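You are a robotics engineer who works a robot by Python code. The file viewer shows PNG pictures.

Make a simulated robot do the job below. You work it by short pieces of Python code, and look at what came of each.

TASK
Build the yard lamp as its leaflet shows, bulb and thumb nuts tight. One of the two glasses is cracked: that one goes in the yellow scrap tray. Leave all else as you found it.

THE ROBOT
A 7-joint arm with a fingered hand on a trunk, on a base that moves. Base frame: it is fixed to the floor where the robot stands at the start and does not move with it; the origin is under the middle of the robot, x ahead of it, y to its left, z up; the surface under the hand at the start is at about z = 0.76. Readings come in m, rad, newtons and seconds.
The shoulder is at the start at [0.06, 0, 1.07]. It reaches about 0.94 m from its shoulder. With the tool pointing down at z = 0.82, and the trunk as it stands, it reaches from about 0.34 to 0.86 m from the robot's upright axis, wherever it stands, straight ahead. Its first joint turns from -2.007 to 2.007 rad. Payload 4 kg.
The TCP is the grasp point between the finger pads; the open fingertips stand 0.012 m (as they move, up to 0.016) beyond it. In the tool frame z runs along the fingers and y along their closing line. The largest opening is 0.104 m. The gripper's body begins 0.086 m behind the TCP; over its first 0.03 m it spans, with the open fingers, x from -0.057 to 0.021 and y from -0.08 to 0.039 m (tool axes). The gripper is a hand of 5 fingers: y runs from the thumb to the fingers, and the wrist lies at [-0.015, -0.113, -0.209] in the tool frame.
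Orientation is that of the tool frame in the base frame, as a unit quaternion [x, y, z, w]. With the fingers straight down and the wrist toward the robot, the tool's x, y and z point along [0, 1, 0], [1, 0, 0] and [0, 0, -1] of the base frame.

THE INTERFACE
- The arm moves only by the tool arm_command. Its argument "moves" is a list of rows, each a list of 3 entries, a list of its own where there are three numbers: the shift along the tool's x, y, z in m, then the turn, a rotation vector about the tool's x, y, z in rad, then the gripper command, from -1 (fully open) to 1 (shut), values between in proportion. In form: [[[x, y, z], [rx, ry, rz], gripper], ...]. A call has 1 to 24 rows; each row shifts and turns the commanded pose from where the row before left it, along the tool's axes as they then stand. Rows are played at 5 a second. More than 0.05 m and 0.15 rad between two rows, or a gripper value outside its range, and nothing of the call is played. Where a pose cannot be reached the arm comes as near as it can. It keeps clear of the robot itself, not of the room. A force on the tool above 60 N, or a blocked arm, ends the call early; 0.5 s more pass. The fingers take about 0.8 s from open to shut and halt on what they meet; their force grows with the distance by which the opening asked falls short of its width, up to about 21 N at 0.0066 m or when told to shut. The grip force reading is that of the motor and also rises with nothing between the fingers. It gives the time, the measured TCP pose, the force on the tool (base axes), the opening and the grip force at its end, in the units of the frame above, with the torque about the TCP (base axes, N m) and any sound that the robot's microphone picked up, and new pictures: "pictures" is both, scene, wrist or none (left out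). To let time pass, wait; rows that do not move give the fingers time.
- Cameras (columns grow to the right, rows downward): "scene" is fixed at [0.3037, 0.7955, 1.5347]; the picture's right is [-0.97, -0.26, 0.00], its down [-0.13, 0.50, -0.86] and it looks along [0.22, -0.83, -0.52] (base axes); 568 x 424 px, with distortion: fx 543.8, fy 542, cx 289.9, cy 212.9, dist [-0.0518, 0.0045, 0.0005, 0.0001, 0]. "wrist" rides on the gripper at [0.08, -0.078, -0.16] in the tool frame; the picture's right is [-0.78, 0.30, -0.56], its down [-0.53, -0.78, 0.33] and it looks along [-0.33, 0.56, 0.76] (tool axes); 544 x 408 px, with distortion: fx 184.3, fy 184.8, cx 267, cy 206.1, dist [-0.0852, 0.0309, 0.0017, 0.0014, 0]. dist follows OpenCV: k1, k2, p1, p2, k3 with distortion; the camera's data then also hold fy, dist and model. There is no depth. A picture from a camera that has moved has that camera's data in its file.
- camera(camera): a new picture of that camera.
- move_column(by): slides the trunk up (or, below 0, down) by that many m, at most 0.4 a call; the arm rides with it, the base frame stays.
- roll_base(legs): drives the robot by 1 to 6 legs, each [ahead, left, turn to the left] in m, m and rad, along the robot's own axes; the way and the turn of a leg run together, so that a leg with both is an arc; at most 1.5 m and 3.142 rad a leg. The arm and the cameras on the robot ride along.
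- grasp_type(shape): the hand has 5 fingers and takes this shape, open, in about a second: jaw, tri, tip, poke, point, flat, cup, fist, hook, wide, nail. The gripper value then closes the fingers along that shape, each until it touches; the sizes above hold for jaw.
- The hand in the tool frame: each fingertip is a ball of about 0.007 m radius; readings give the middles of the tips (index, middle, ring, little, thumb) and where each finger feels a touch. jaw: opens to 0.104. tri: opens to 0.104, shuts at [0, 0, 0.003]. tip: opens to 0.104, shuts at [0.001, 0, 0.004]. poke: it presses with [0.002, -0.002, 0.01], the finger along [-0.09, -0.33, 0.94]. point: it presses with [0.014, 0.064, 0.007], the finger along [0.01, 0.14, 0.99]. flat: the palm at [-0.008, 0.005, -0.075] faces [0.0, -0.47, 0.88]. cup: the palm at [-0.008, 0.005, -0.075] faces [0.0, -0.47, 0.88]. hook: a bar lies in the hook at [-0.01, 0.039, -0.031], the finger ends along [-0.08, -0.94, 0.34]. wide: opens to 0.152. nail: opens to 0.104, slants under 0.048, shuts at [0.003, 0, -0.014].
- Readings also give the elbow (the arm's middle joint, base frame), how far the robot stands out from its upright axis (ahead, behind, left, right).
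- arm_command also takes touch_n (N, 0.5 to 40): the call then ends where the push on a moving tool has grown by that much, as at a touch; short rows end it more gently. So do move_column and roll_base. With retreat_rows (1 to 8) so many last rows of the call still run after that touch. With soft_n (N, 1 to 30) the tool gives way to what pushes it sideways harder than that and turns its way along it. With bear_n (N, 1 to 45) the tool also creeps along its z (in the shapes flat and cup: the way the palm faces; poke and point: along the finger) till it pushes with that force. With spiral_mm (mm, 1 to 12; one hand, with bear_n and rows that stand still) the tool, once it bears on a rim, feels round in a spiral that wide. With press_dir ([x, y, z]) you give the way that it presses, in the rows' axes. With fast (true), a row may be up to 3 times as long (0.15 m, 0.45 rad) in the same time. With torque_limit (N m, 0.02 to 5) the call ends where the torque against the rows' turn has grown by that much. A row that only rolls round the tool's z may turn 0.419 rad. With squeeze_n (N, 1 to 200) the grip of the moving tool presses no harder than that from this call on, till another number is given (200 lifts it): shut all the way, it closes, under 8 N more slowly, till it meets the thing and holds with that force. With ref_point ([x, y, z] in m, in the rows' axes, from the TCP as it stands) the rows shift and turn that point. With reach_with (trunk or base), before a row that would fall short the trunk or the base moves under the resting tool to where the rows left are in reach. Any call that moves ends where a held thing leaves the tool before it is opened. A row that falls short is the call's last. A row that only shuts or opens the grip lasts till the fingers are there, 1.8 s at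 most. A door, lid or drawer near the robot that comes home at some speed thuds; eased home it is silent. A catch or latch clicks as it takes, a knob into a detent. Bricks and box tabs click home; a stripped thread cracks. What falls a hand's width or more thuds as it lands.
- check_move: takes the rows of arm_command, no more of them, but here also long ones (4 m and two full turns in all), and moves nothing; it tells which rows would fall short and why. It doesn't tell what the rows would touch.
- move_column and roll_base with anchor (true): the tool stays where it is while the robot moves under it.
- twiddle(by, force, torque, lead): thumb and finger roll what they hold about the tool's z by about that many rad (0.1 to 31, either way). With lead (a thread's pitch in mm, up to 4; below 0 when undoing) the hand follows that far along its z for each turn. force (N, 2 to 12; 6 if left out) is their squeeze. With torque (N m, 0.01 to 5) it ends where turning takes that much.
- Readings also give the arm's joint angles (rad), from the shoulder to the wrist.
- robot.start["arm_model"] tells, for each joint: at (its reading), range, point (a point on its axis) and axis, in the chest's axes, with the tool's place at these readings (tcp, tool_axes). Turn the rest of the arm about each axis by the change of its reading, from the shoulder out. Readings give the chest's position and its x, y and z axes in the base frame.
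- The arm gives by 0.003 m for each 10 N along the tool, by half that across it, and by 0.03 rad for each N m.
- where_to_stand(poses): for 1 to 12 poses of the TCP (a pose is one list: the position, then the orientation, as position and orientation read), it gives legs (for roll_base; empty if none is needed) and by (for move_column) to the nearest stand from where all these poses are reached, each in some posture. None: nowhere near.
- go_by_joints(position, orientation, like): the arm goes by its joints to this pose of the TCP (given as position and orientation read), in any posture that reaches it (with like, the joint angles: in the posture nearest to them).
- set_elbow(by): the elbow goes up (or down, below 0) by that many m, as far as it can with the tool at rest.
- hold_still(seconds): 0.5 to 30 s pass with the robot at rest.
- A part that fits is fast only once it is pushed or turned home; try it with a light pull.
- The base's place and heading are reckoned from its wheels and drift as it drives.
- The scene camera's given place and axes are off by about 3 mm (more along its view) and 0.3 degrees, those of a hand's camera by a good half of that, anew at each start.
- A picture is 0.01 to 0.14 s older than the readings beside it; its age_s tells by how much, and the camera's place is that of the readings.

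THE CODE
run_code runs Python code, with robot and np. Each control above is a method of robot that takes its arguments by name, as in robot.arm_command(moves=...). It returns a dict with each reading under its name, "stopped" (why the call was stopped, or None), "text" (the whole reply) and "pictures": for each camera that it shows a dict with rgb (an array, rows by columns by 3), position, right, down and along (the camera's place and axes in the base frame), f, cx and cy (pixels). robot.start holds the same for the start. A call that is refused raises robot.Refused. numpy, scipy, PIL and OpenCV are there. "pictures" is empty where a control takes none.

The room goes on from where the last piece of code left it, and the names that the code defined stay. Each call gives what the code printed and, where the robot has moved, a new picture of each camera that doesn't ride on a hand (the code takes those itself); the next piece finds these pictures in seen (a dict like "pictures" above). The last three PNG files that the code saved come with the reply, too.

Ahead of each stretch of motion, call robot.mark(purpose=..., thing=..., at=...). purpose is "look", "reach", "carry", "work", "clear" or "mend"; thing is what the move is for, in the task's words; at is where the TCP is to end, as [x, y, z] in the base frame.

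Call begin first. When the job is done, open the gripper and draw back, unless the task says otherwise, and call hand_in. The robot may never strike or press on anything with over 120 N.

Request:
begin()

```text
The code runs in /workdir/runs/start0.
t: 0.0
position: [0.4967, -0.2163, 0.9289]
orientation: [0.707, 0.707, 0.0, 0.0]
wrist_force: [0.3, -0.5, 0.6]
moment: [-0.02, -0.01, 0.01]
finger_gap: 0.1038
gripper_force: 0.0
shape: jaw
fingertips: [[0.0063, 0.0576, 0.0028], [-0.0108, 0.0587, 0.0039], [-0.0274, 0.0589, 0.0], [-0.0431, 0.0571, -0.0183], [0.0004, -0.0596, 0.0011]]
joint angles: [0.665, 0.443, 0.051, 1.913, 0.977, 0.412, -1.466]
elbow: [0.1774, -0.0912, 1.385]
trunk travel left (down, up): [-0.65, 0.34]
robot x, y, heading: [-0.0017, 0.0004, -0.002]
stands out: [0.573, 0.276, 0.276, 0.281]
chest position: [0.0011, -0.0, 1.0705]
chest axes: [[1.0, 0.0, -0.0011], [0.0, 1.0, 0.0002], [0.0011, -0.0002, 1.0]]
at 0 s; pictures: scene
```

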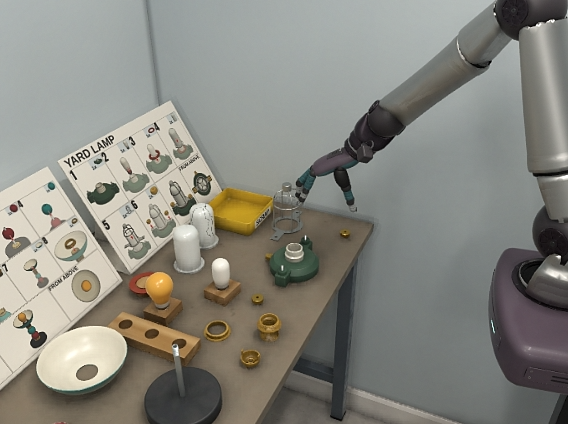

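```python
from PIL import Image
import cv2, json
print(robot.start.keys())
print(robot.start['text'])
print(robot.start['arm_model'])
def save(img,name,box=None,s=1):
    im=Image.fromarray(img)
    if box: im=im.crop(box)
    if s!=1: im=im.resize((int(im.width*s),int(im.height*s)),Image.LANCZOS)
    im.save(name)
r=robot.camera(camera='scene'); sc=r['pictures']['scene']
print({k:v for k,v in sc.items() if k!='rgb'})
r=robot.camera(camera='wrist'); wr=r['pictures']['wrist']
print({k:v for k,v in wr.items() if k!='rgb'})
save(sc['rgb'],'a.png',(40,90,240,290),5)
save(sc['rgb'],'b.png',(110,160,390,400),4)
save(wr['rgb'],'c.png',None,2)
```

```text
dict_keys(['stopped', 'text', 't', 'position', 'orientation', 'wrist_force', 'moment', 'finger_gap', 'gripper_force', 'shape', 'fingertips', 'joint angles', 'elbow', 'trunk travel left (down, up)', 'robot x, y, heading', 'stands out', 'chest position', 'chest axes', 'pictures', 'arm_model'])
t: 0.0
position: [0.4967, -0.2163, 0.9289]
orientation: [0.707, 0.707, 0.0, 0.0]
wrist_force: [0.3, -0.5, 0.6]
moment: [-0.02, -0.01, 0.01]
finger_gap: 0.1038
gripper_force: 0.0
shape: jaw
fingertips: [[0.0063, 0.0576, 0.0028], [-0.0108, 0.0587, 0.0039], [-0.0274, 0.0589, 0.0], [-0.0431, 0.0571, -0.0183], [0.0004, -0.0596, 0.0011]]
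joint angles: [0.665, 0.443, 0.051, 1.913, 0.977, 0.412, -1.466]
elbow: [0.1774, -0.0912, 1.385]
trunk travel left (down, up): [-0.65, 0.34]
robot x, y, heading: [-0.0017, 0.0004, -0.002]
stands out: [0.573, 0.276, 0.276, 0.281]
chest position: [0.0011, -0.0, 1.0705]
chest axes: [[1.0, 0.0, -0.0011], [0.0, 1.0, 0.0002], [0.0011, -0.0002, 1.0]]
{'at': [0.66567, 0.44244, 0.05131, 1.91358, 0.97669, 0.4119, -1.4652], 'range': [[-1.95477, 1.95477], [-0.31416, 2.70526], [-2.56563, 2.56563], [0.03491, 2.6529], [-2.86234, 2.86234], [-2.00713, 2.00713], [-3.00197, 3.00197]], 'point': [[0.0589, 0.0002, -0.0998], [0.0588, 0.0002, 0.0002], [0.0941, -0.0276, 0.0951], [0.1763, -0.0923, 0.3166], [0.242, -0.1369, 0.2376], [0.3814, -0.2317, 0.0696], [0.4236, -0.2317, 0.0137]], 'axis': [[0.0011, -0.0002, -1.0], [0.6176, 0.7865, 0.0006], [0.3358, -0.2643, 0.9041], [0.5803, 0.8141, 0.0225], [0.5859, -0.3982, -0.7058], [0.7935, 0.1054, 0.5993], [0.6027, -0.0002, -0.798]], 'slides': [False, False, False, False, False, False, False], 'tcp': [0.4951, -0.2168, -0.1395], 'tool_axes': [[0.0, 1.0, -0.0002], [1.0, 0.0, 0.0011], [0.0011, -0.0002, -1.0]]}
{'position': array([0.3037, 0.7955, 1.5347]), 'right': array([-0.966 , -0.2585,  0.    ]), 'down': array([-0.1339,  0.5003, -0.8554]), 'along': array([ 0.2211, -0.8264, -0.5179]), 'f': 543.8, 'cx': 289.9, 'cy': 212.9, 'fy': 542.0, 'dist': array([-0.0518,  0.0045,  0.0005,  0.0001,  0.    ]), 'model': 'radial', 'age_s': 0.068}
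{'position': array([ 0.4211, -0.1373,  1.088 ]), 'right': array([ 0.2978, -0.7751,  0.5572]), 'down': array([-0.7761, -0.5365, -0.3314]), 'along': array([ 0.5558, -0.3338, -0.7613]), 'f': 184.3, 'cx': 267.0, 'cy': 206.1, 'fy': 184.8, 'dist': array([-0.0852,  0.0309,  0.0017,  0.0014,  0.    ]), 'model': 'radial', 'age_s': 0.034}
at 0 s; pictures: a.png, b.png, c.png
```

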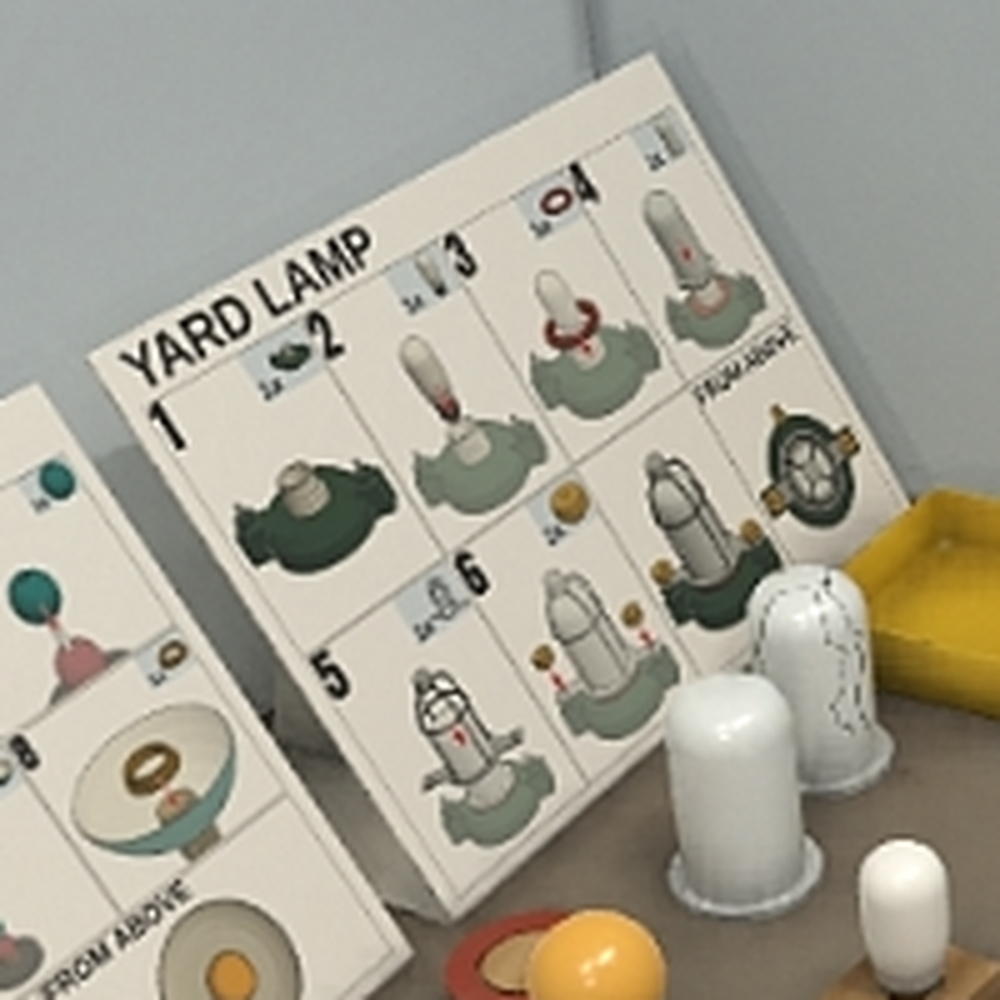

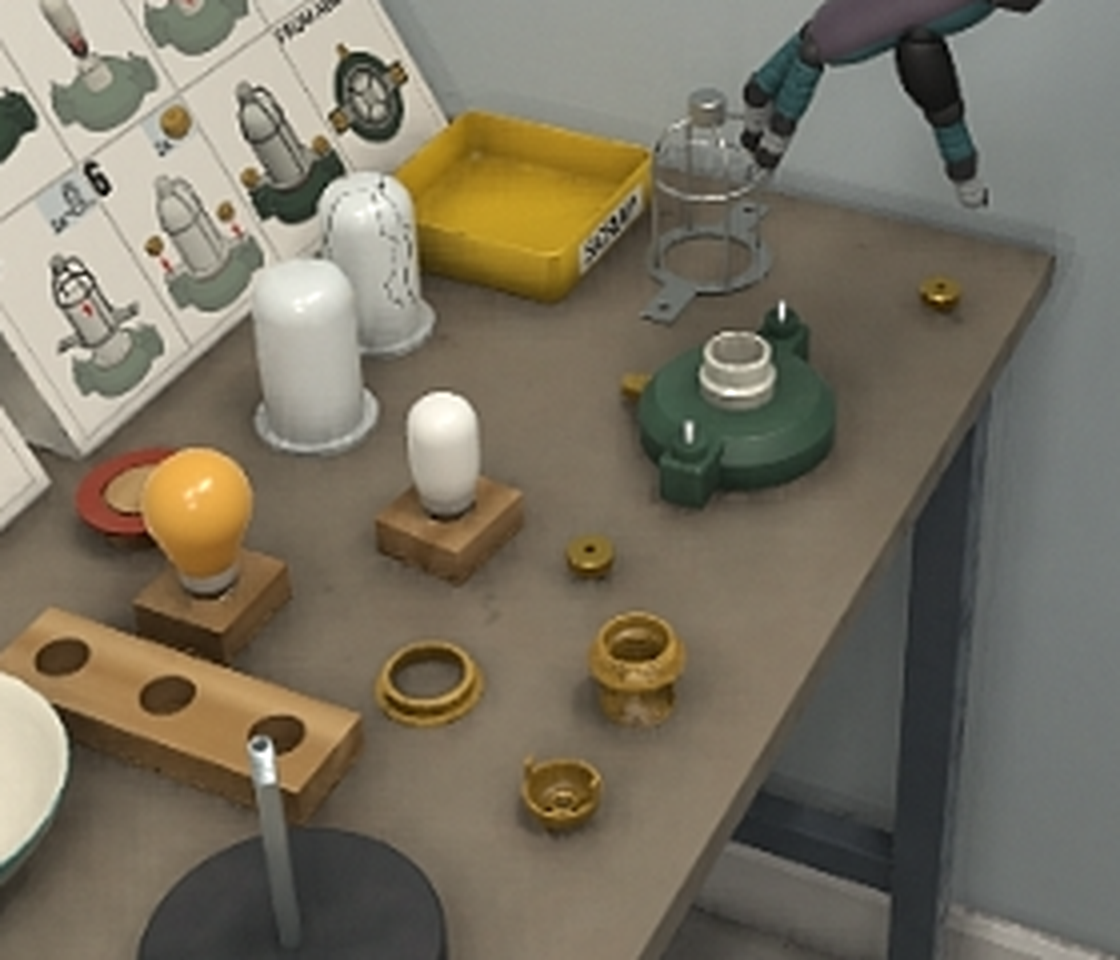

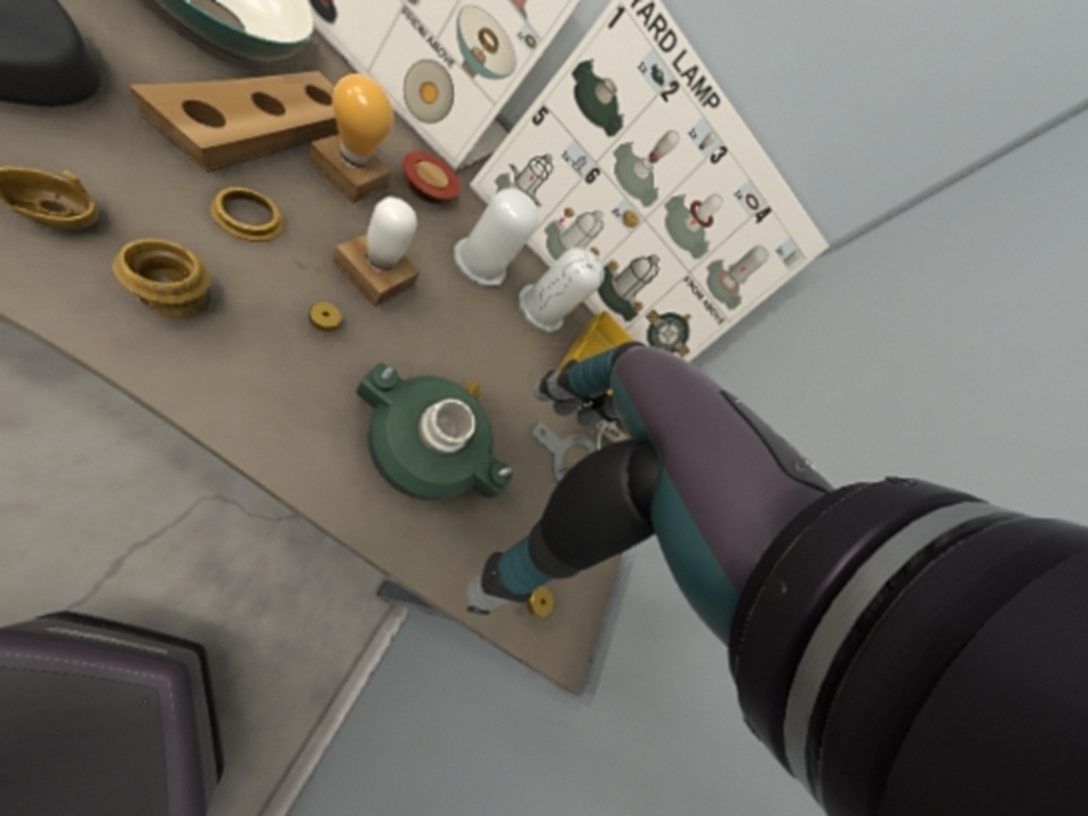

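```python
from scipy.spatial.transform import Rotation as Rot
def grab(cam,n=8):
    ims=[];p=None
    for i in range(n):
        p=robot.camera(camera=cam)['pictures'][cam]; ims.append(p['rgb'].astype(np.float32))
    p=dict(p); p['rgb']=np.clip(np.mean(ims,0)+.5,0,255).astype(np.uint8); return p
def K(p): return np.array([[p['f'],0,p['cx']],[0,p['fy'],p['cy']],[0,0,1.]])
def Rc(p):
    M=np.array([p['right'],p['down'],p['along']],float)
    u,s,vt=np.linalg.svd(M); return u@vt
def ray(p,uv):
    n=cv2.undistortPointsIter(np.array([[uv]],float),K(p),np.array(p['dist'],float),None,None,(cv2.TERM_CRITERIA_COUNT|cv2.TERM_CRITERIA_EPS,100,1e-10))[0,0]
    d=Rc(p).T@np.array([n[0],n[1],1.]); return np.array(p['position'],float),d/np.linalg.norm(d)
def onz(p,uv,z):
    o,d=ray(p,uv); return o+d*(z-o[2])/d[2]
def proj(p,P):
    P=np.atleast_2d(np.array(P,float)); Q=(P-np.array(p['position']))@Rc(p).T
    uv,_=cv2.projectPoints(Q,np.zeros(3),np.zeros(3),K(p),np.array(p['dist'],float)); return uv[:,0]
def tri(*obs):
    A=np.zeros((3,3));b=np.zeros(3);L=[]
    for p,uv in obs:
        o,d=ray(p,uv);M=np.eye(3)-np.outer(d,d);A+=M;b+=M@o;L.append((M,o))
    X=np.linalg.solve(A,b); return X.round(4),[round(float(np.linalg.norm(M@(X-o))),4) for M,o in L]
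from PIL import ImageDraw
def zoom(p,box,s,name,pts=None,grid=10,gamma=1.0):
    img=p['rgb'] if isinstance(p,dict) else p
    if gamma!=1: img=(255*(img/255.)**gamma).astype(np.uint8)
    im=Image.fromarray(img).crop(box); im=im.resize((im.width*s,im.height*s),Image.BICUBIC)
    d=ImageDraw.Draw(im)
    if grid:
        for x in range((box[0]//grid+1)*grid,box[2],grid):
            X=(x-box[0]+.5)*s; d.line([X,0,X,8],fill=(255,0,0)); d.text((X+2,8),str(x),fill=(255,0,0))
        for y in range((box[1]//grid+1)*grid,box[3],grid):
            Y=(y-box[1]+.5)*s; d.line([0,Y,8,Y],fill=(255,0,0)); d.text((10,Y-5),str(y),fill=(255,0,0))
    if pts is not None:
        for u,v in pts:
            X=(u-box[0]+.5)*s;Y=(v-box[1]+.5)*s; d.ellipse([X-1.2,Y-1.2,X+1.2,Y+1.2],fill=(255,0,255))
    if name: im.save(name)
    return im
S0=grab('scene',12); W0=grab('wrist',12)
zoom(S0,(255,170,365,295),9,'a.png')
zoom(S0,(120,180,280,325),7,'b.png')
zoom(W0,(140,70,320,320),5,'c.png')
```

```text
at 0 s; pictures: a.png, b.png, c.png
```

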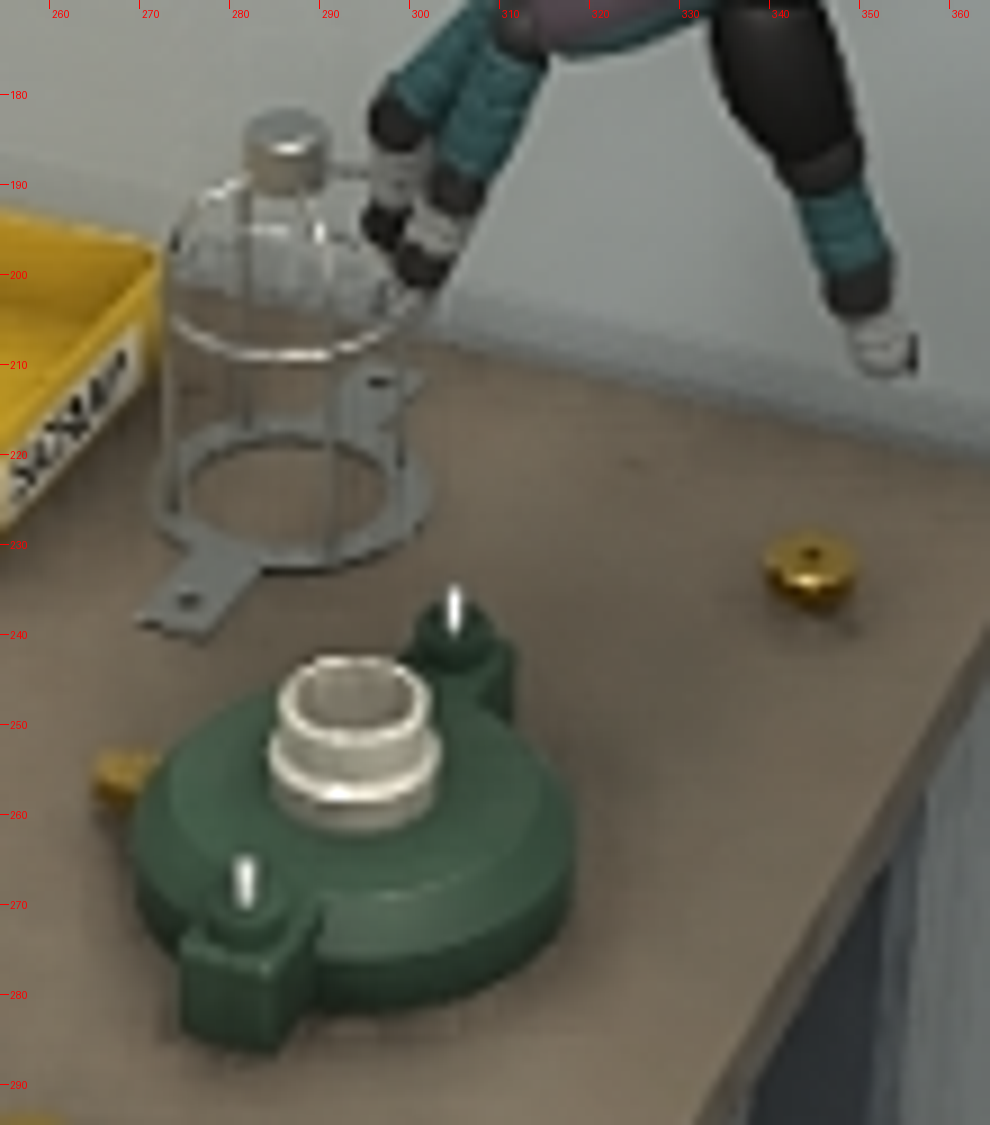

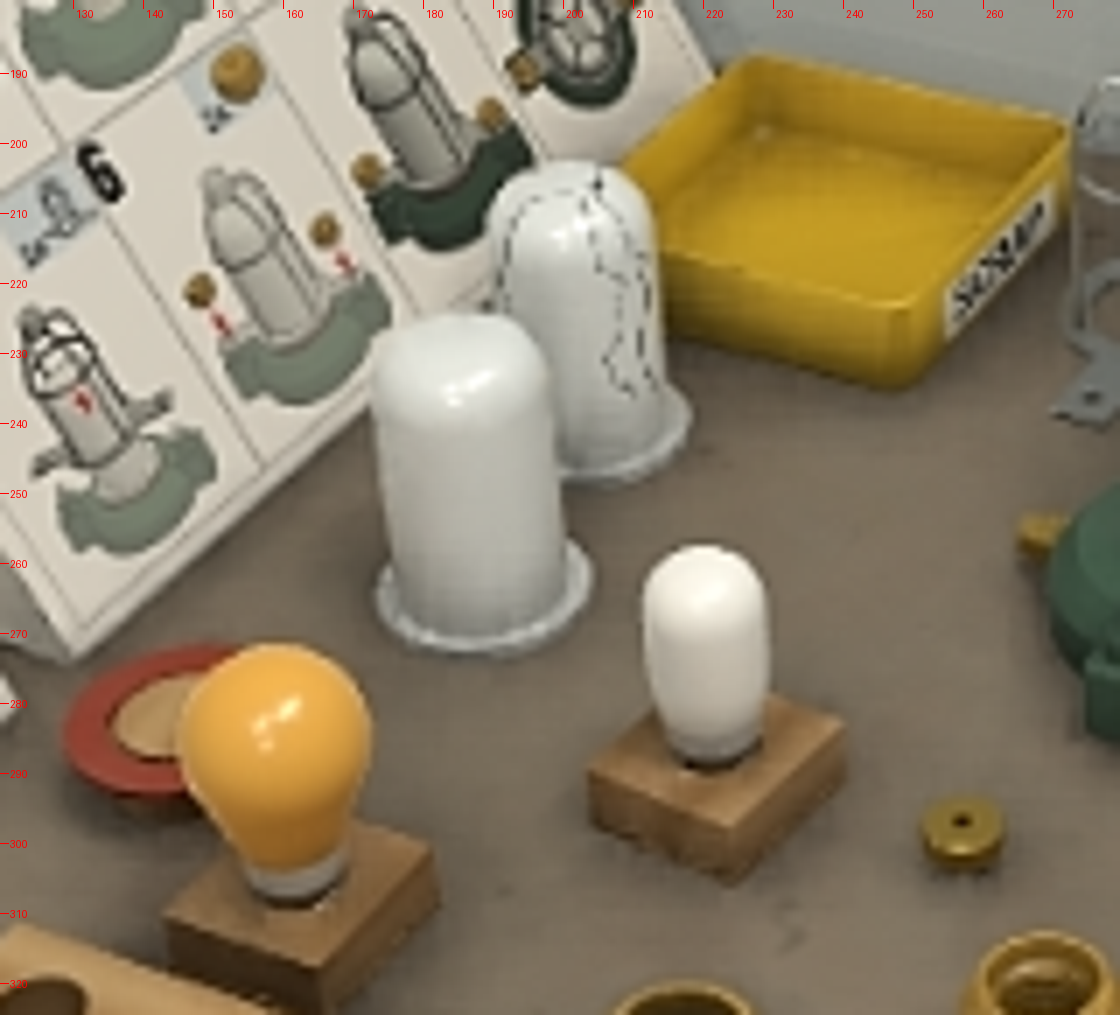

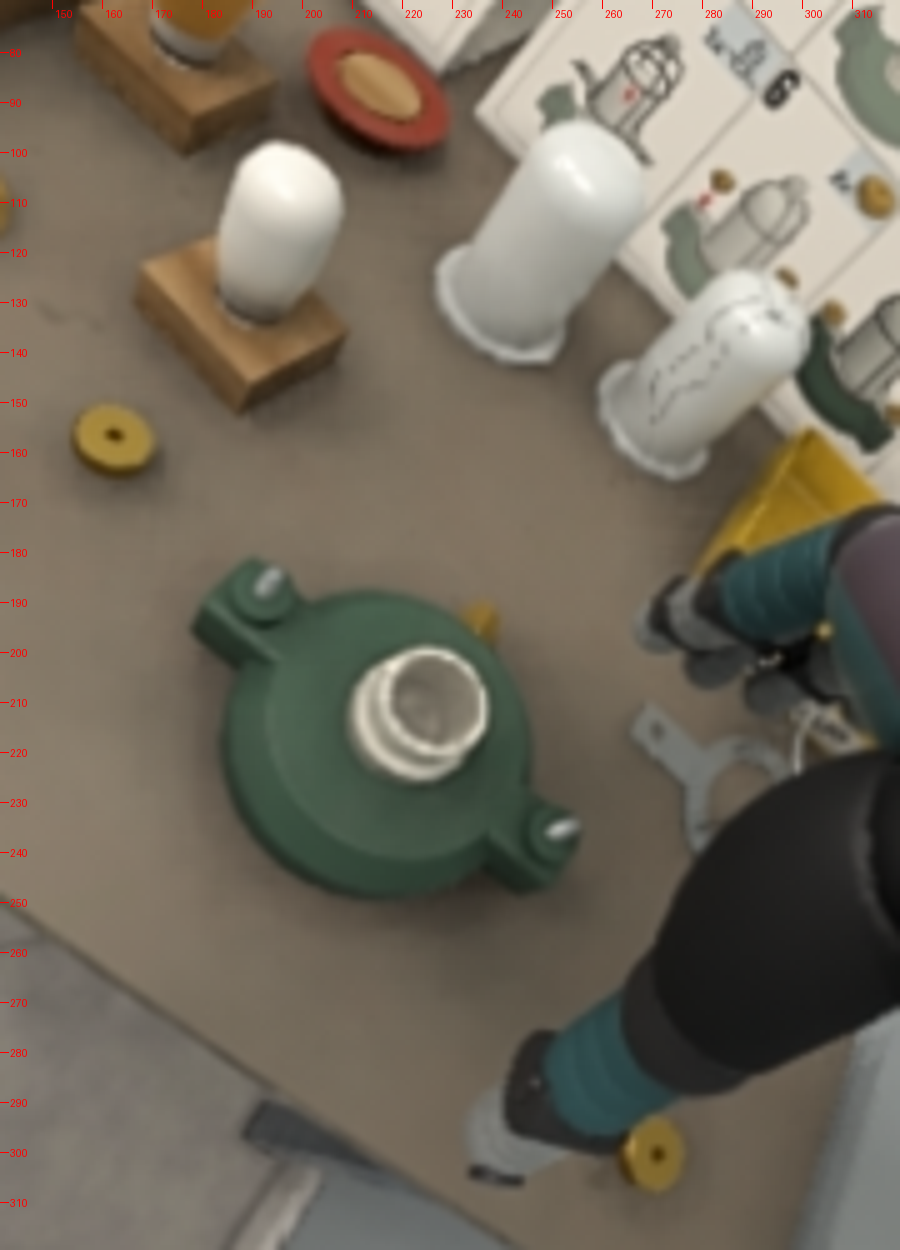

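```python
def zc(box,s): return lambda X,Y:(box[0]+X/s-.5,box[1]+Y/s-.5)
a=zc((255,170),9); b=zc((120,180),7); c=zc((140,70),5)
pairs={
'sock_top':(a(355,694),c(436,700)),
'stud1_top':(a(246,860),c(274,573)),
'stud1_bot':(a(246,905),c(262,592)),
'stud2_top':(a(455,589),c(573,824)),
'stud2_bot':(a(454,632),c(552,833)),
'nut1':(b(962,821),c(114,434)),
'nut2':(a(812,554),c(658,1154)),
'cagehole1':(a(189,600),c(657,732)),
'blockcorner_bot':(b(733,885),c(240,412)),
'blockcorner_top':(b(735,825),c(238,374)),
'blockcornerL_top':(b(588,772),c(138,268)),
'blockcornerR_top':(b(846,720),c(347,329)),
'bulb_dome':(b(705,603),c(286,198)),
'glass_dome':(b(462,385),c(588,180)),
'crack_dome':(b(570,225),c(755,322)),
'gasket':(b(190,715),c(380,86)),
}
for k,(u,v) in pairs.items(): print(k,tri((S0,u),(W0,v)))
for k,u in dict(ch1=a(189,600),ch2=a(379,382),cring=a(289,492),gl=b(485,590),cr=b(590,425),traybot=b(893,390)).items(): print(k,onz(S0,u,0.762).round(4))
zoom(W0,(230,0,420,190),6,'a.png')
zoom(S0,(55,100,225,275),7,'b.png')
```

```text
sock_top (array([ 0.5577, -0.1872,  0.8311]), [0.0007, 0.0007])
stud1_top (array([ 0.5693, -0.1253,  0.8216]), [0.0012, 0.0012])
stud1_bot (array([ 0.5692, -0.1252,  0.8078]), [0.0009, 0.0009])
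stud2_top (array([ 0.5472, -0.2478,  0.8265]), [0.0016, 0.0016])
stud2_bot (array([ 0.5471, -0.2476,  0.8129]), [0.0014, 0.0014])
nut1 (array([ 0.6042, -0.0537,  0.7816]), [0.0006, 0.0006])
nut2 (array([ 0.4688, -0.3387,  0.7933]), [0.0033, 0.0033])
cagehole1 (array([ 0.6309, -0.2895,  0.7801]), [0.0006, 0.0006])
blockcorner_bot (array([ 0.6868, -0.0688,  0.7232]), [0.0012, 0.0012])
blockcorner_top (array([ 0.6818, -0.0639,  0.7526]), [0.0019, 0.0019])
blockcornerL_top (array([ 0.6937, -0.0195,  0.7888]), [0.0224, 0.0224])
blockcornerR_top (array([ 0.6659, -0.0891,  0.8001]), [0.0199, 0.0199])
bulb_dome (array([ 0.6832, -0.0569,  0.8453]), [0.0011, 0.0011])
glass_dome (array([ 0.7967, -0.1341,  0.8552]), [0.0012, 0.0012])
crack_dome (array([ 0.7991, -0.2306,  0.8575]), [0.0029, 0.0029])
gasket (array([ 0.8486, -0.0287,  0.7885]), [0.002, 0.002])
ch1 [ 0.6394 -0.3163  0.762 ]
ch2 [ 0.6171 -0.4471  0.762 ]
cring [ 0.6271 -0.3792  0.762 ]
gl [ 0.8054 -0.1486  0.762 ]
cr [ 0.8099 -0.2513  0.762 ]
traybot [ 0.7112 -0.3017  0.762 ]
at 0 s; pictures: a.png, b.png
```

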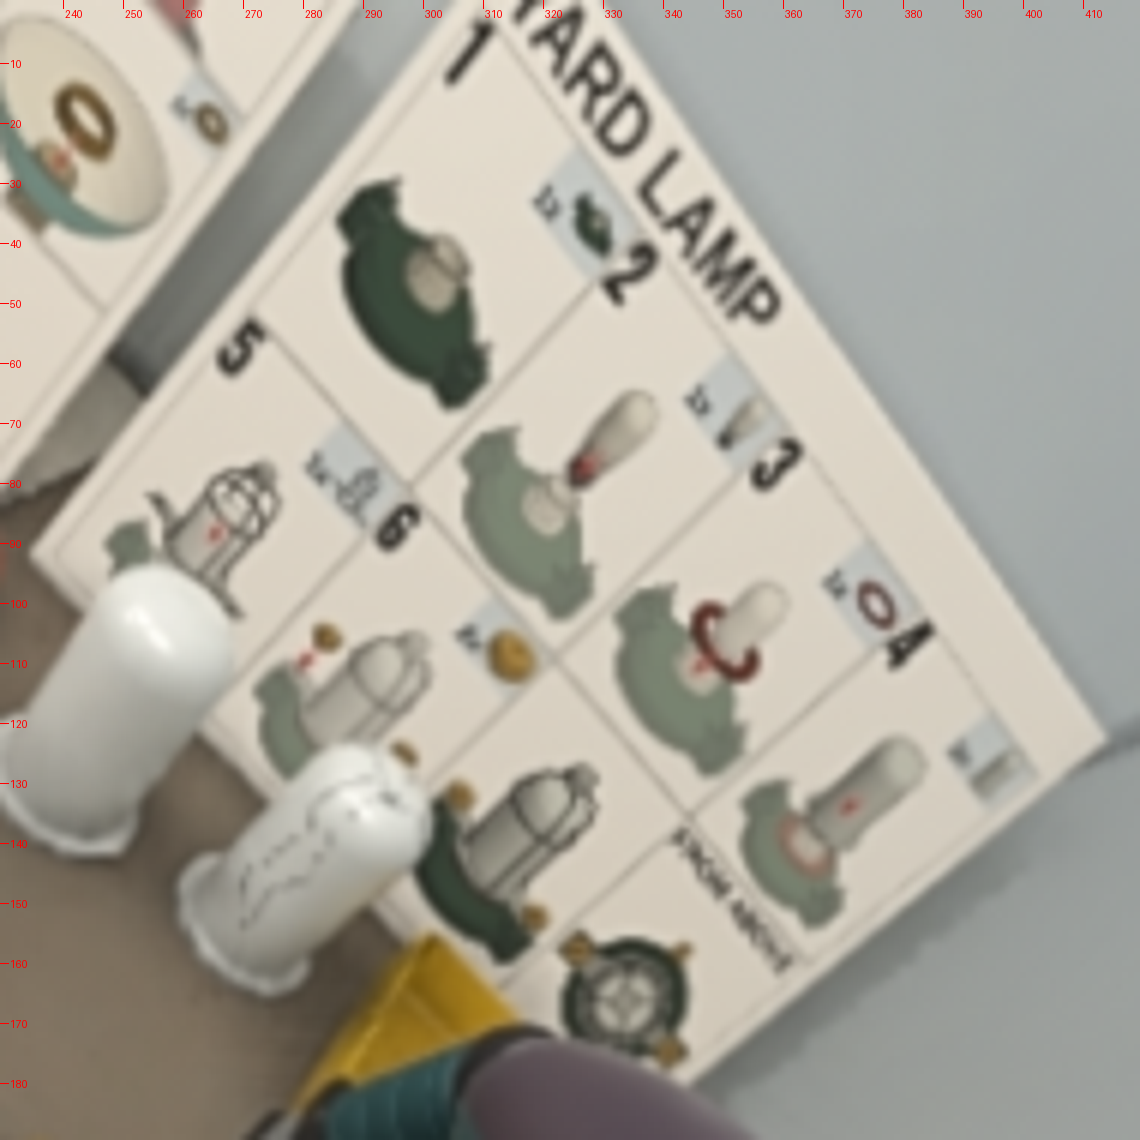

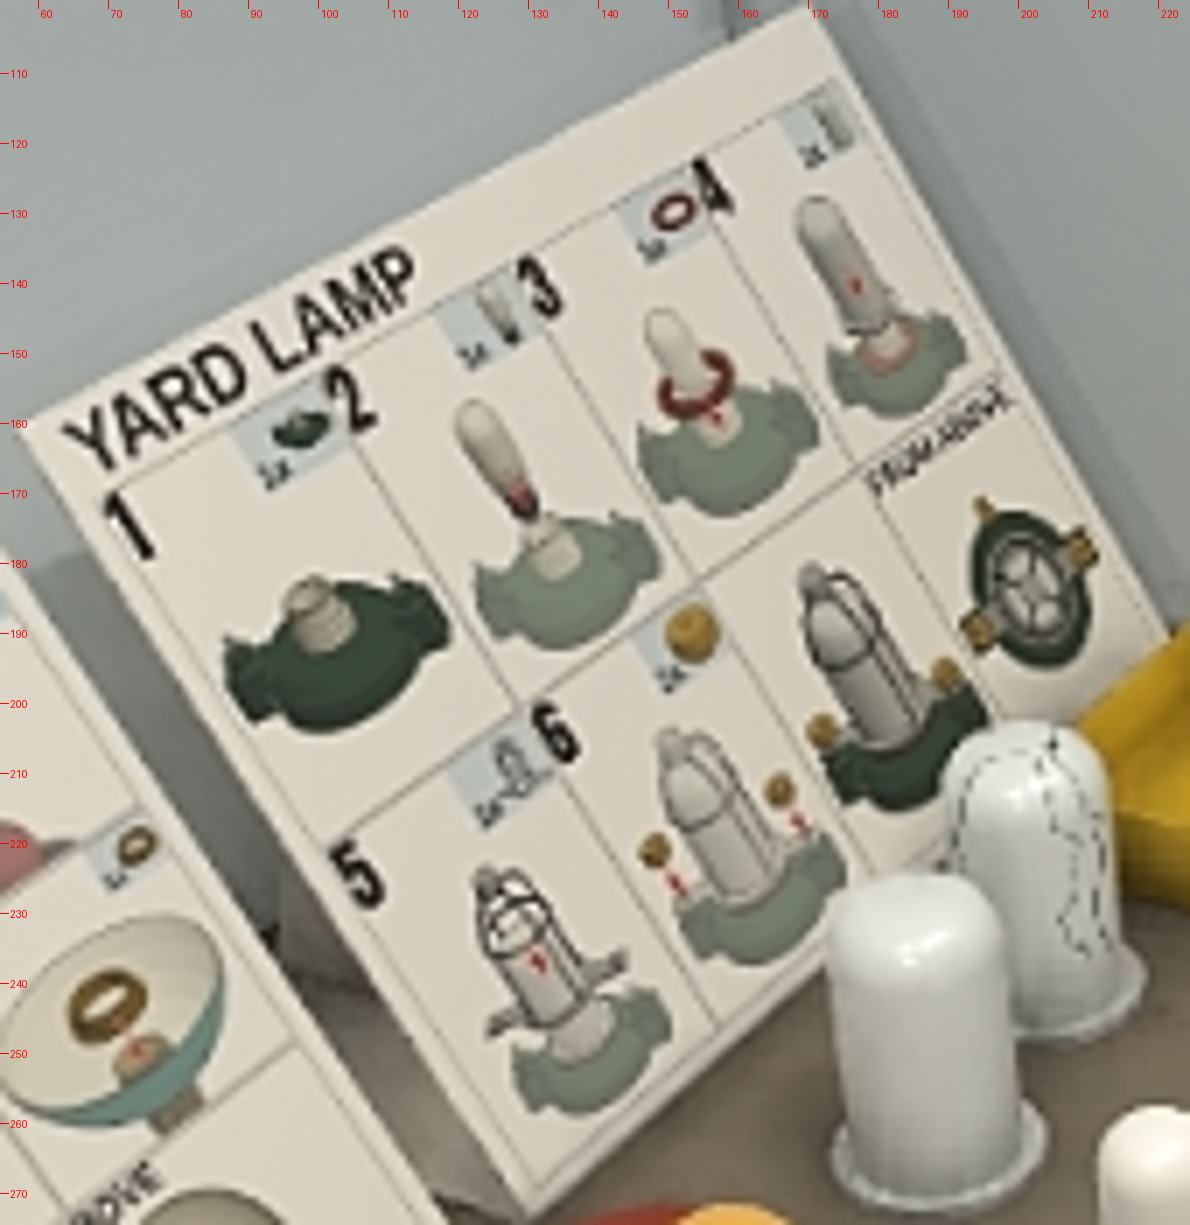

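```python
zoom(S0,(90,290,300,400),6,'a.png')
zoom(W0,(0,10,220,180),6,'b.png')
zoom(W0,(210,250,330,360),8,'c.png')
```

```text
at 0 s; pictures: a.png, b.png, c.png
```

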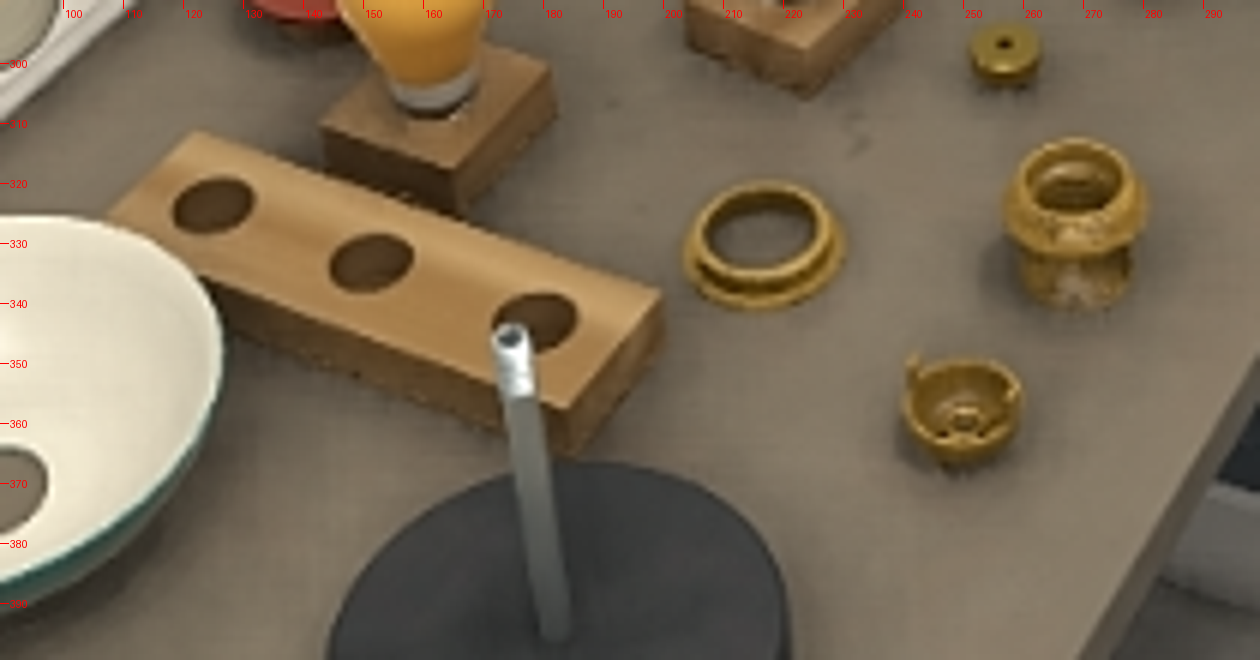

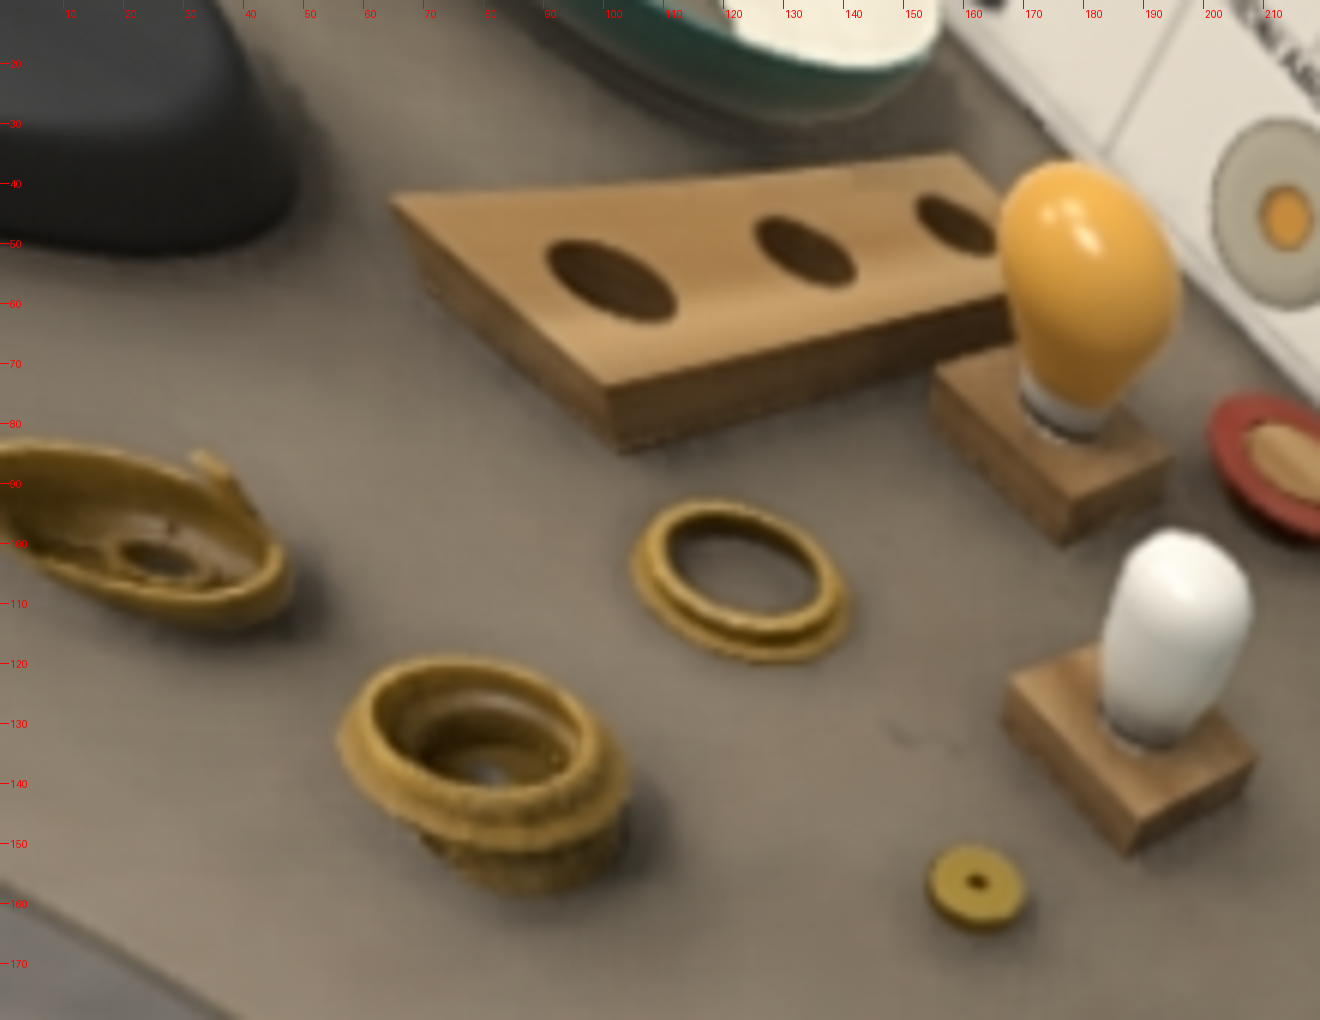

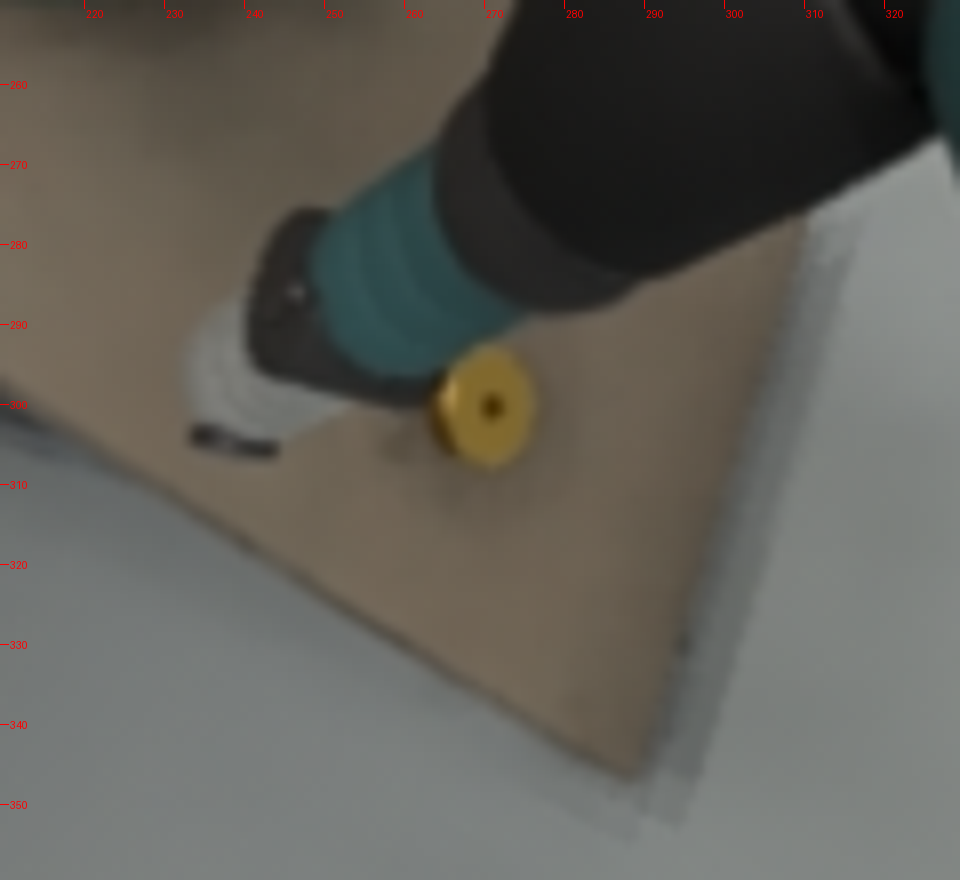

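```python
st=robot.start
def pose(r): return np.array(r['position'],float),Rot.from_quat(r['orientation']).as_matrix()
P,R=pose(st)
tips=P+np.array(st['fingertips'])@R.T
print(proj(S0,tips),proj(W0,tips))
zoom(S0,(280,90,420,250),7,'a.png',pts=proj(S0,np.vstack([tips,P,W0['position']])))
zoom(W0,(220,150,400,320),6,'b.png',pts=proj(W0,np.vstack([tips,P])))
```

```text
[[297.96380205 205.68900846]
 [299.36545317 202.31985843]
 [301.08881667 197.27302065]
 [303.61953289 187.07409696]
 [350.97211978 210.74508454]] [[271.82454629 197.16115903]
 [282.12059301 204.45655355]
 [293.94390689 210.42966373]
 [313.10746667 213.73323393]
 [240.00416104 301.55441226]]
at 0 s; pictures: a.png, b.png
```

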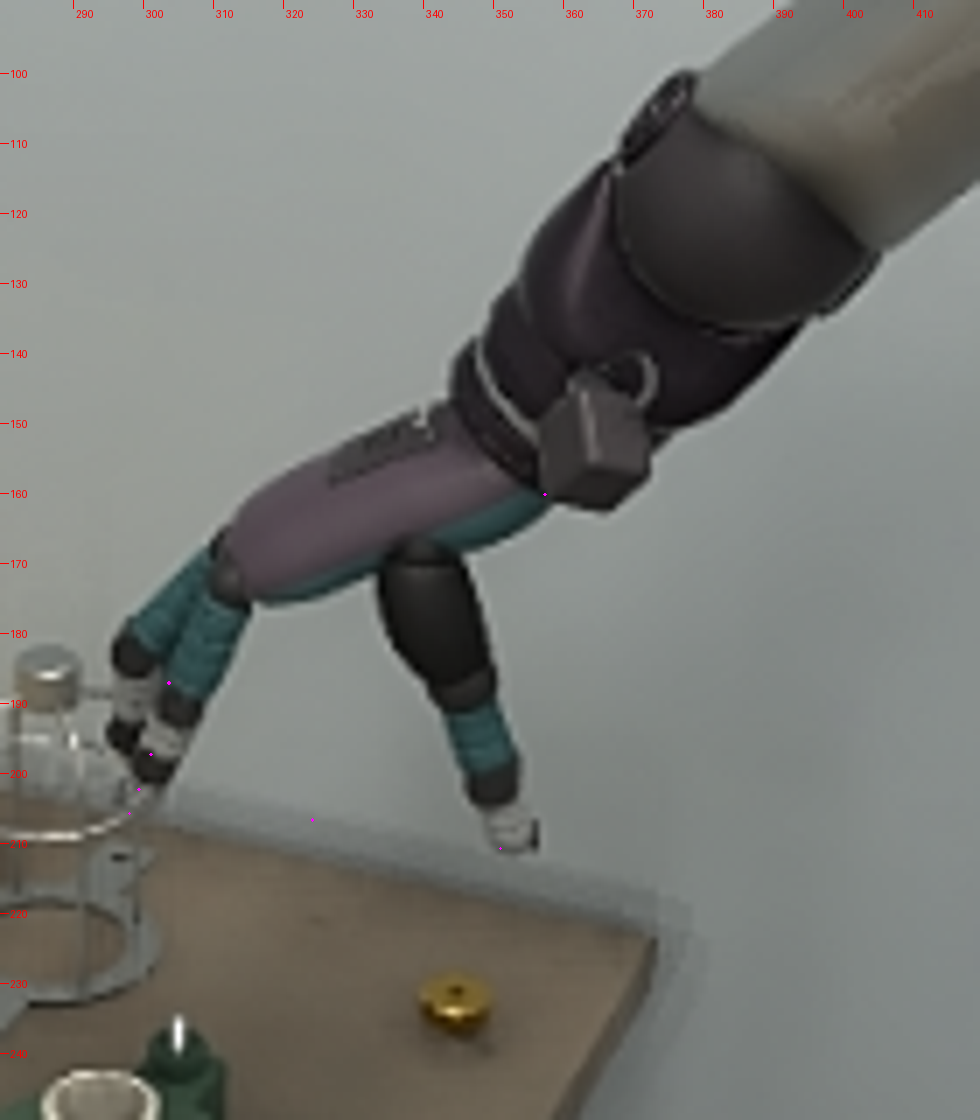

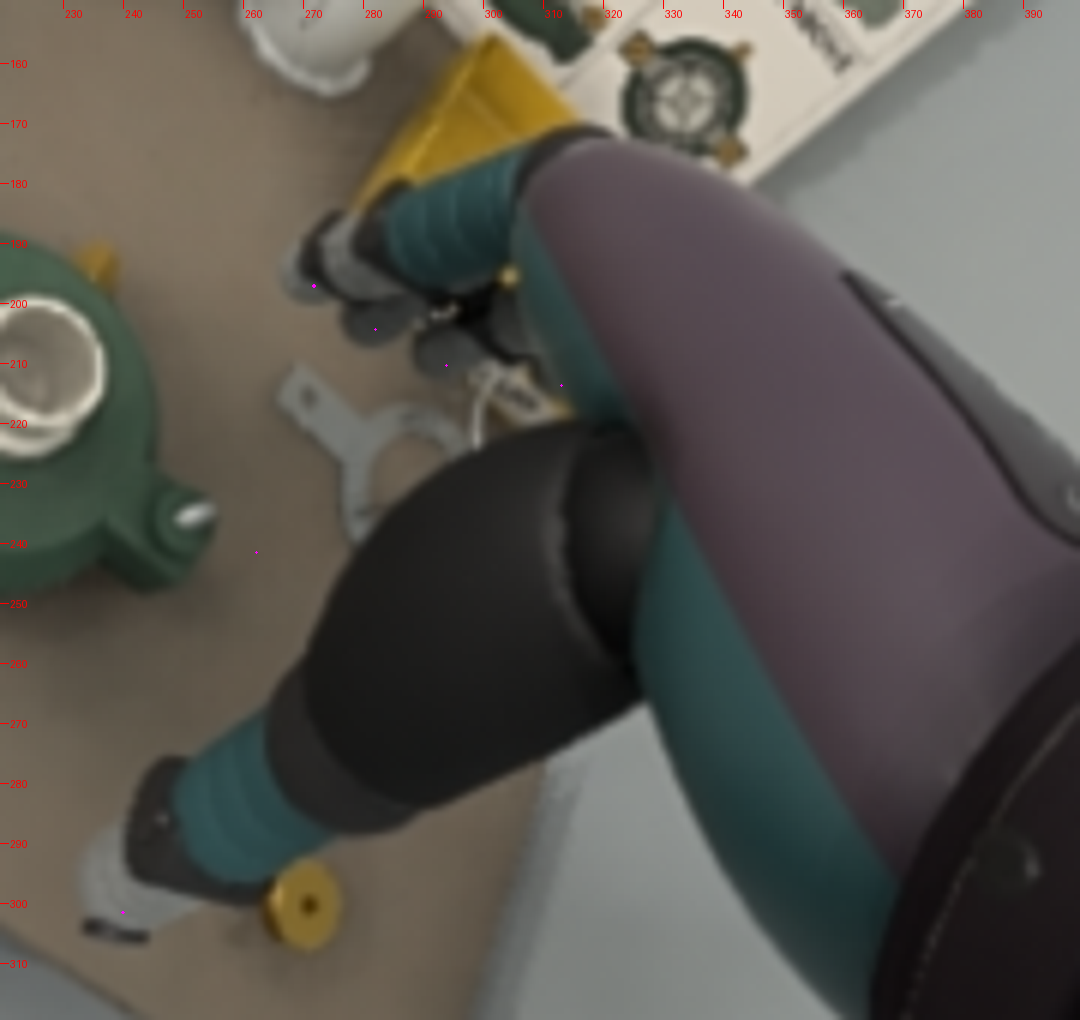

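```python
from scipy.optimize import least_squares
W0['tp']=(P,R)
d=zc((90,290),6); e=zc((0,10),6); f=zc((210,250),8); g=zc((280,90),7); h=zc((230,0),6); i_=zc((55,100),7)
views={'S':S0,'W0':W0}
OBS=[]
def add(name,**kw):
    for v,uv in kw.items():
        OBS[:]=[o for o in OBS if not(o[0]==name and o[1]==v)]
        OBS.append((name,v,np.array(uv,float)))
for k in ['sock_top','stud1_top','stud1_bot','stud2_top','stud2_bot','nut1','nut2','cagehole1']: add(k,S=pairs[k][0],W0=pairs[k][1])
add('rack_h1',S=d(535,321),W0=e(610,282))
add('rack_h2',S=d(372,263),W0=e(805,251))
add('rack_h3',S=d(214,206),W0=e(957,226))
add('rack_c1',S=d(663,291),W0=e(606,386))
add('rack_c2',S=d(569,407),W0=e(389,197))
add('bring',S=d(762,229),W0=e(738,565))
add('bsock',S=d(1074,176),W0=e(476,727))
add('blk_c1',S=b(735,825),W0=e(1011,680))
add('blk_c2',S=b(846,720),W0=e(1137,822))
add('blk_c2b',S=b(847,766),W0=e(1129,856))
add('blk2_c1',S=d(453,170),W0=e(935,369))
add('blk2_c2',S=d(551,64),W0=e(1072,505))
add('tcorner',S=g(657,937),W0=f(641,779))
add('leaf_tr',S=i_(812,4),W0=h(1109,738))
add('leaf_x1',S=i_(515,692),W0=h(410,487))
add('leaf_x2',S=i_(697,577),W0=h(552,659))
add('leaf_x3',S=i_(855,476),W0=h(689,817))
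add('leaf_nut',S=i_(691,632),W0=h(511,657))
add('leaf_gask',S=i_(673,211),W0=h(875,606))
add('leaf_n1',S=i_(654,850),W0=h(326,638))
add('leaf_n2',S=i_(978,630),W0=h(577,948))
add('leaf_n3',S=i_(1080,547),W0=h(670,1051))
CAL=np.zeros(12)
def corr(p,cal=None):
    cal=CAL if cal is None else cal
    q=dict(p); M=Rc(p)
    if 'tp' in p:
        t,w=cal[6:9],cal[9:12]
    else: t,w=cal[0:3],cal[3:6]
    M2=Rot.from_rotvec(w).as_matrix()@M
    q['position']=np.array(p['position'])+M.T@t; q['right'],q['down'],q['along']=M2
    return q
EXTRA=[]
def bundle(verbose=True):
    global CAL,PT
    names=sorted({o[0] for o in OBS if sum(1 for o2 in OBS if o2[0]==o[0])>1})
    X0=[tri(*[(views[v],uv) for n,v,uv in OBS if n==k])[0] for k in names]
    ob=[o for o in OBS if o[0] in names]
    vs=sorted({o[1] for o in ob})
    def res(x,split=False):
        cal=x[:12]; X=dict(zip(names,x[12:].reshape(-1,3))); out=[];per=[]
        for v in vs:
            q=corr(views[v],cal); oo=[o for o in ob if o[1]==v]
            r=proj(q,[X[o[0]] for o in oo])-np.array([o[2] for o in oo])
            out.append(r.ravel()/0.4); per+=[(o[0],v,rr.round(2)) for o,rr in zip(oo,r)]
        if split: return per
        out.append(cal/np.array([.003,.003,.005,.005,.005,.005,.0017,.0017,.0028,.003,.003,.003]))
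        for fn in EXTRA: out.append(np.atleast_1d(fn(X,cal)))
        return np.concatenate(out)
    s=least_squares(res,np.concatenate([CAL,np.ravel(X0)]),loss='soft_l1',x_scale=0.001)
    CAL=s.x[:12]; PT=dict(zip(names,s.x[12:].reshape(-1,3)))
    print('cal',CAL.round(4),'cost',round(s.cost,1))
    if verbose:
        for k in names: print(k,PT[k].round(4))
    print([p for p in res(s.x,True) if np.abs(p[2]).max()>0.7])
def same(*ks,s=0.0005): return lambda X,cal:np.array([(X[k][2]-X[ks[0]][2])/s for k in ks[1:]])
EXTRA=[same('nut1','nut2'),same('stud1_top','stud2_top'),same('stud1_bot','stud2_bot'),same('rack_h1','rack_h2','rack_h3','rack_c1','rack_c2'),same('blk_c1','blk_c2'),same('blk2_c1','blk2_c2'),same('tcorner','blk_c2b',s=0.002)]
bundle()
```

```text
cal [-0.0019  0.0013  0.0009  0.0044  0.0047  0.0057  0.0003  0.0004 -0.0015
 -0.0007 -0.0014 -0.0003] cost 15.6
blk2_c1 [0.765  0.0707 0.7816]
blk2_c2 [0.7555 0.0116 0.7815]
blk_c1 [ 0.6715 -0.0199  0.7833]
blk_c2 [ 0.6552 -0.0756  0.7833]
blk_c2b [ 0.6567 -0.0769  0.7633]
bring [0.6584 0.0581 0.77  ]
bsock [0.5548 0.0381 0.8019]
cagehole1 [ 0.6423 -0.2986  0.7634]
leaf_gask [ 1.0005 -0.3728  0.9845]
leaf_n1 [ 0.9354 -0.1919  0.8244]
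leaf_n2 [ 0.8979 -0.3826  0.8162]
leaf_n3 [ 0.8867 -0.4578  0.8163]
leaf_nut [ 0.9515 -0.2631  0.8715]
leaf_tr [ 0.9989 -0.4952  1.024 ]
leaf_x1 [ 0.9735 -0.1817  0.8859]
leaf_x2 [ 0.9555 -0.2788  0.8838]
leaf_x3 [ 0.9403 -0.3772  0.8823]
nut1 [ 0.6099 -0.0512  0.7734]
nut2 [ 0.4753 -0.3536  0.7734]
rack_c1 [0.6735 0.105  0.7825]
rack_c2 [0.6818 0.1591 0.7825]
rack_h1 [0.7069 0.1287 0.7824]
rack_h2 [0.7699 0.1187 0.7824]
rack_h3 [0.8331 0.1088 0.7823]
sock_top [ 0.5653 -0.1902  0.8189]
stud1_bot [ 0.5756 -0.1249  0.7977]
stud1_top [ 0.5761 -0.1251  0.8116]
stud2_bot [ 0.5555 -0.2548  0.7977]
stud2_top [ 0.5559 -0.2552  0.8116]
tcorner [ 0.413  -0.4316  0.7616]
[('leaf_x1', 'S', array([0.07, 0.9 ])), ('leaf_x1', 'W0', array([ 0.93, -0.15]))]
at 0 s; pictures: none, as the robot has not moved
```

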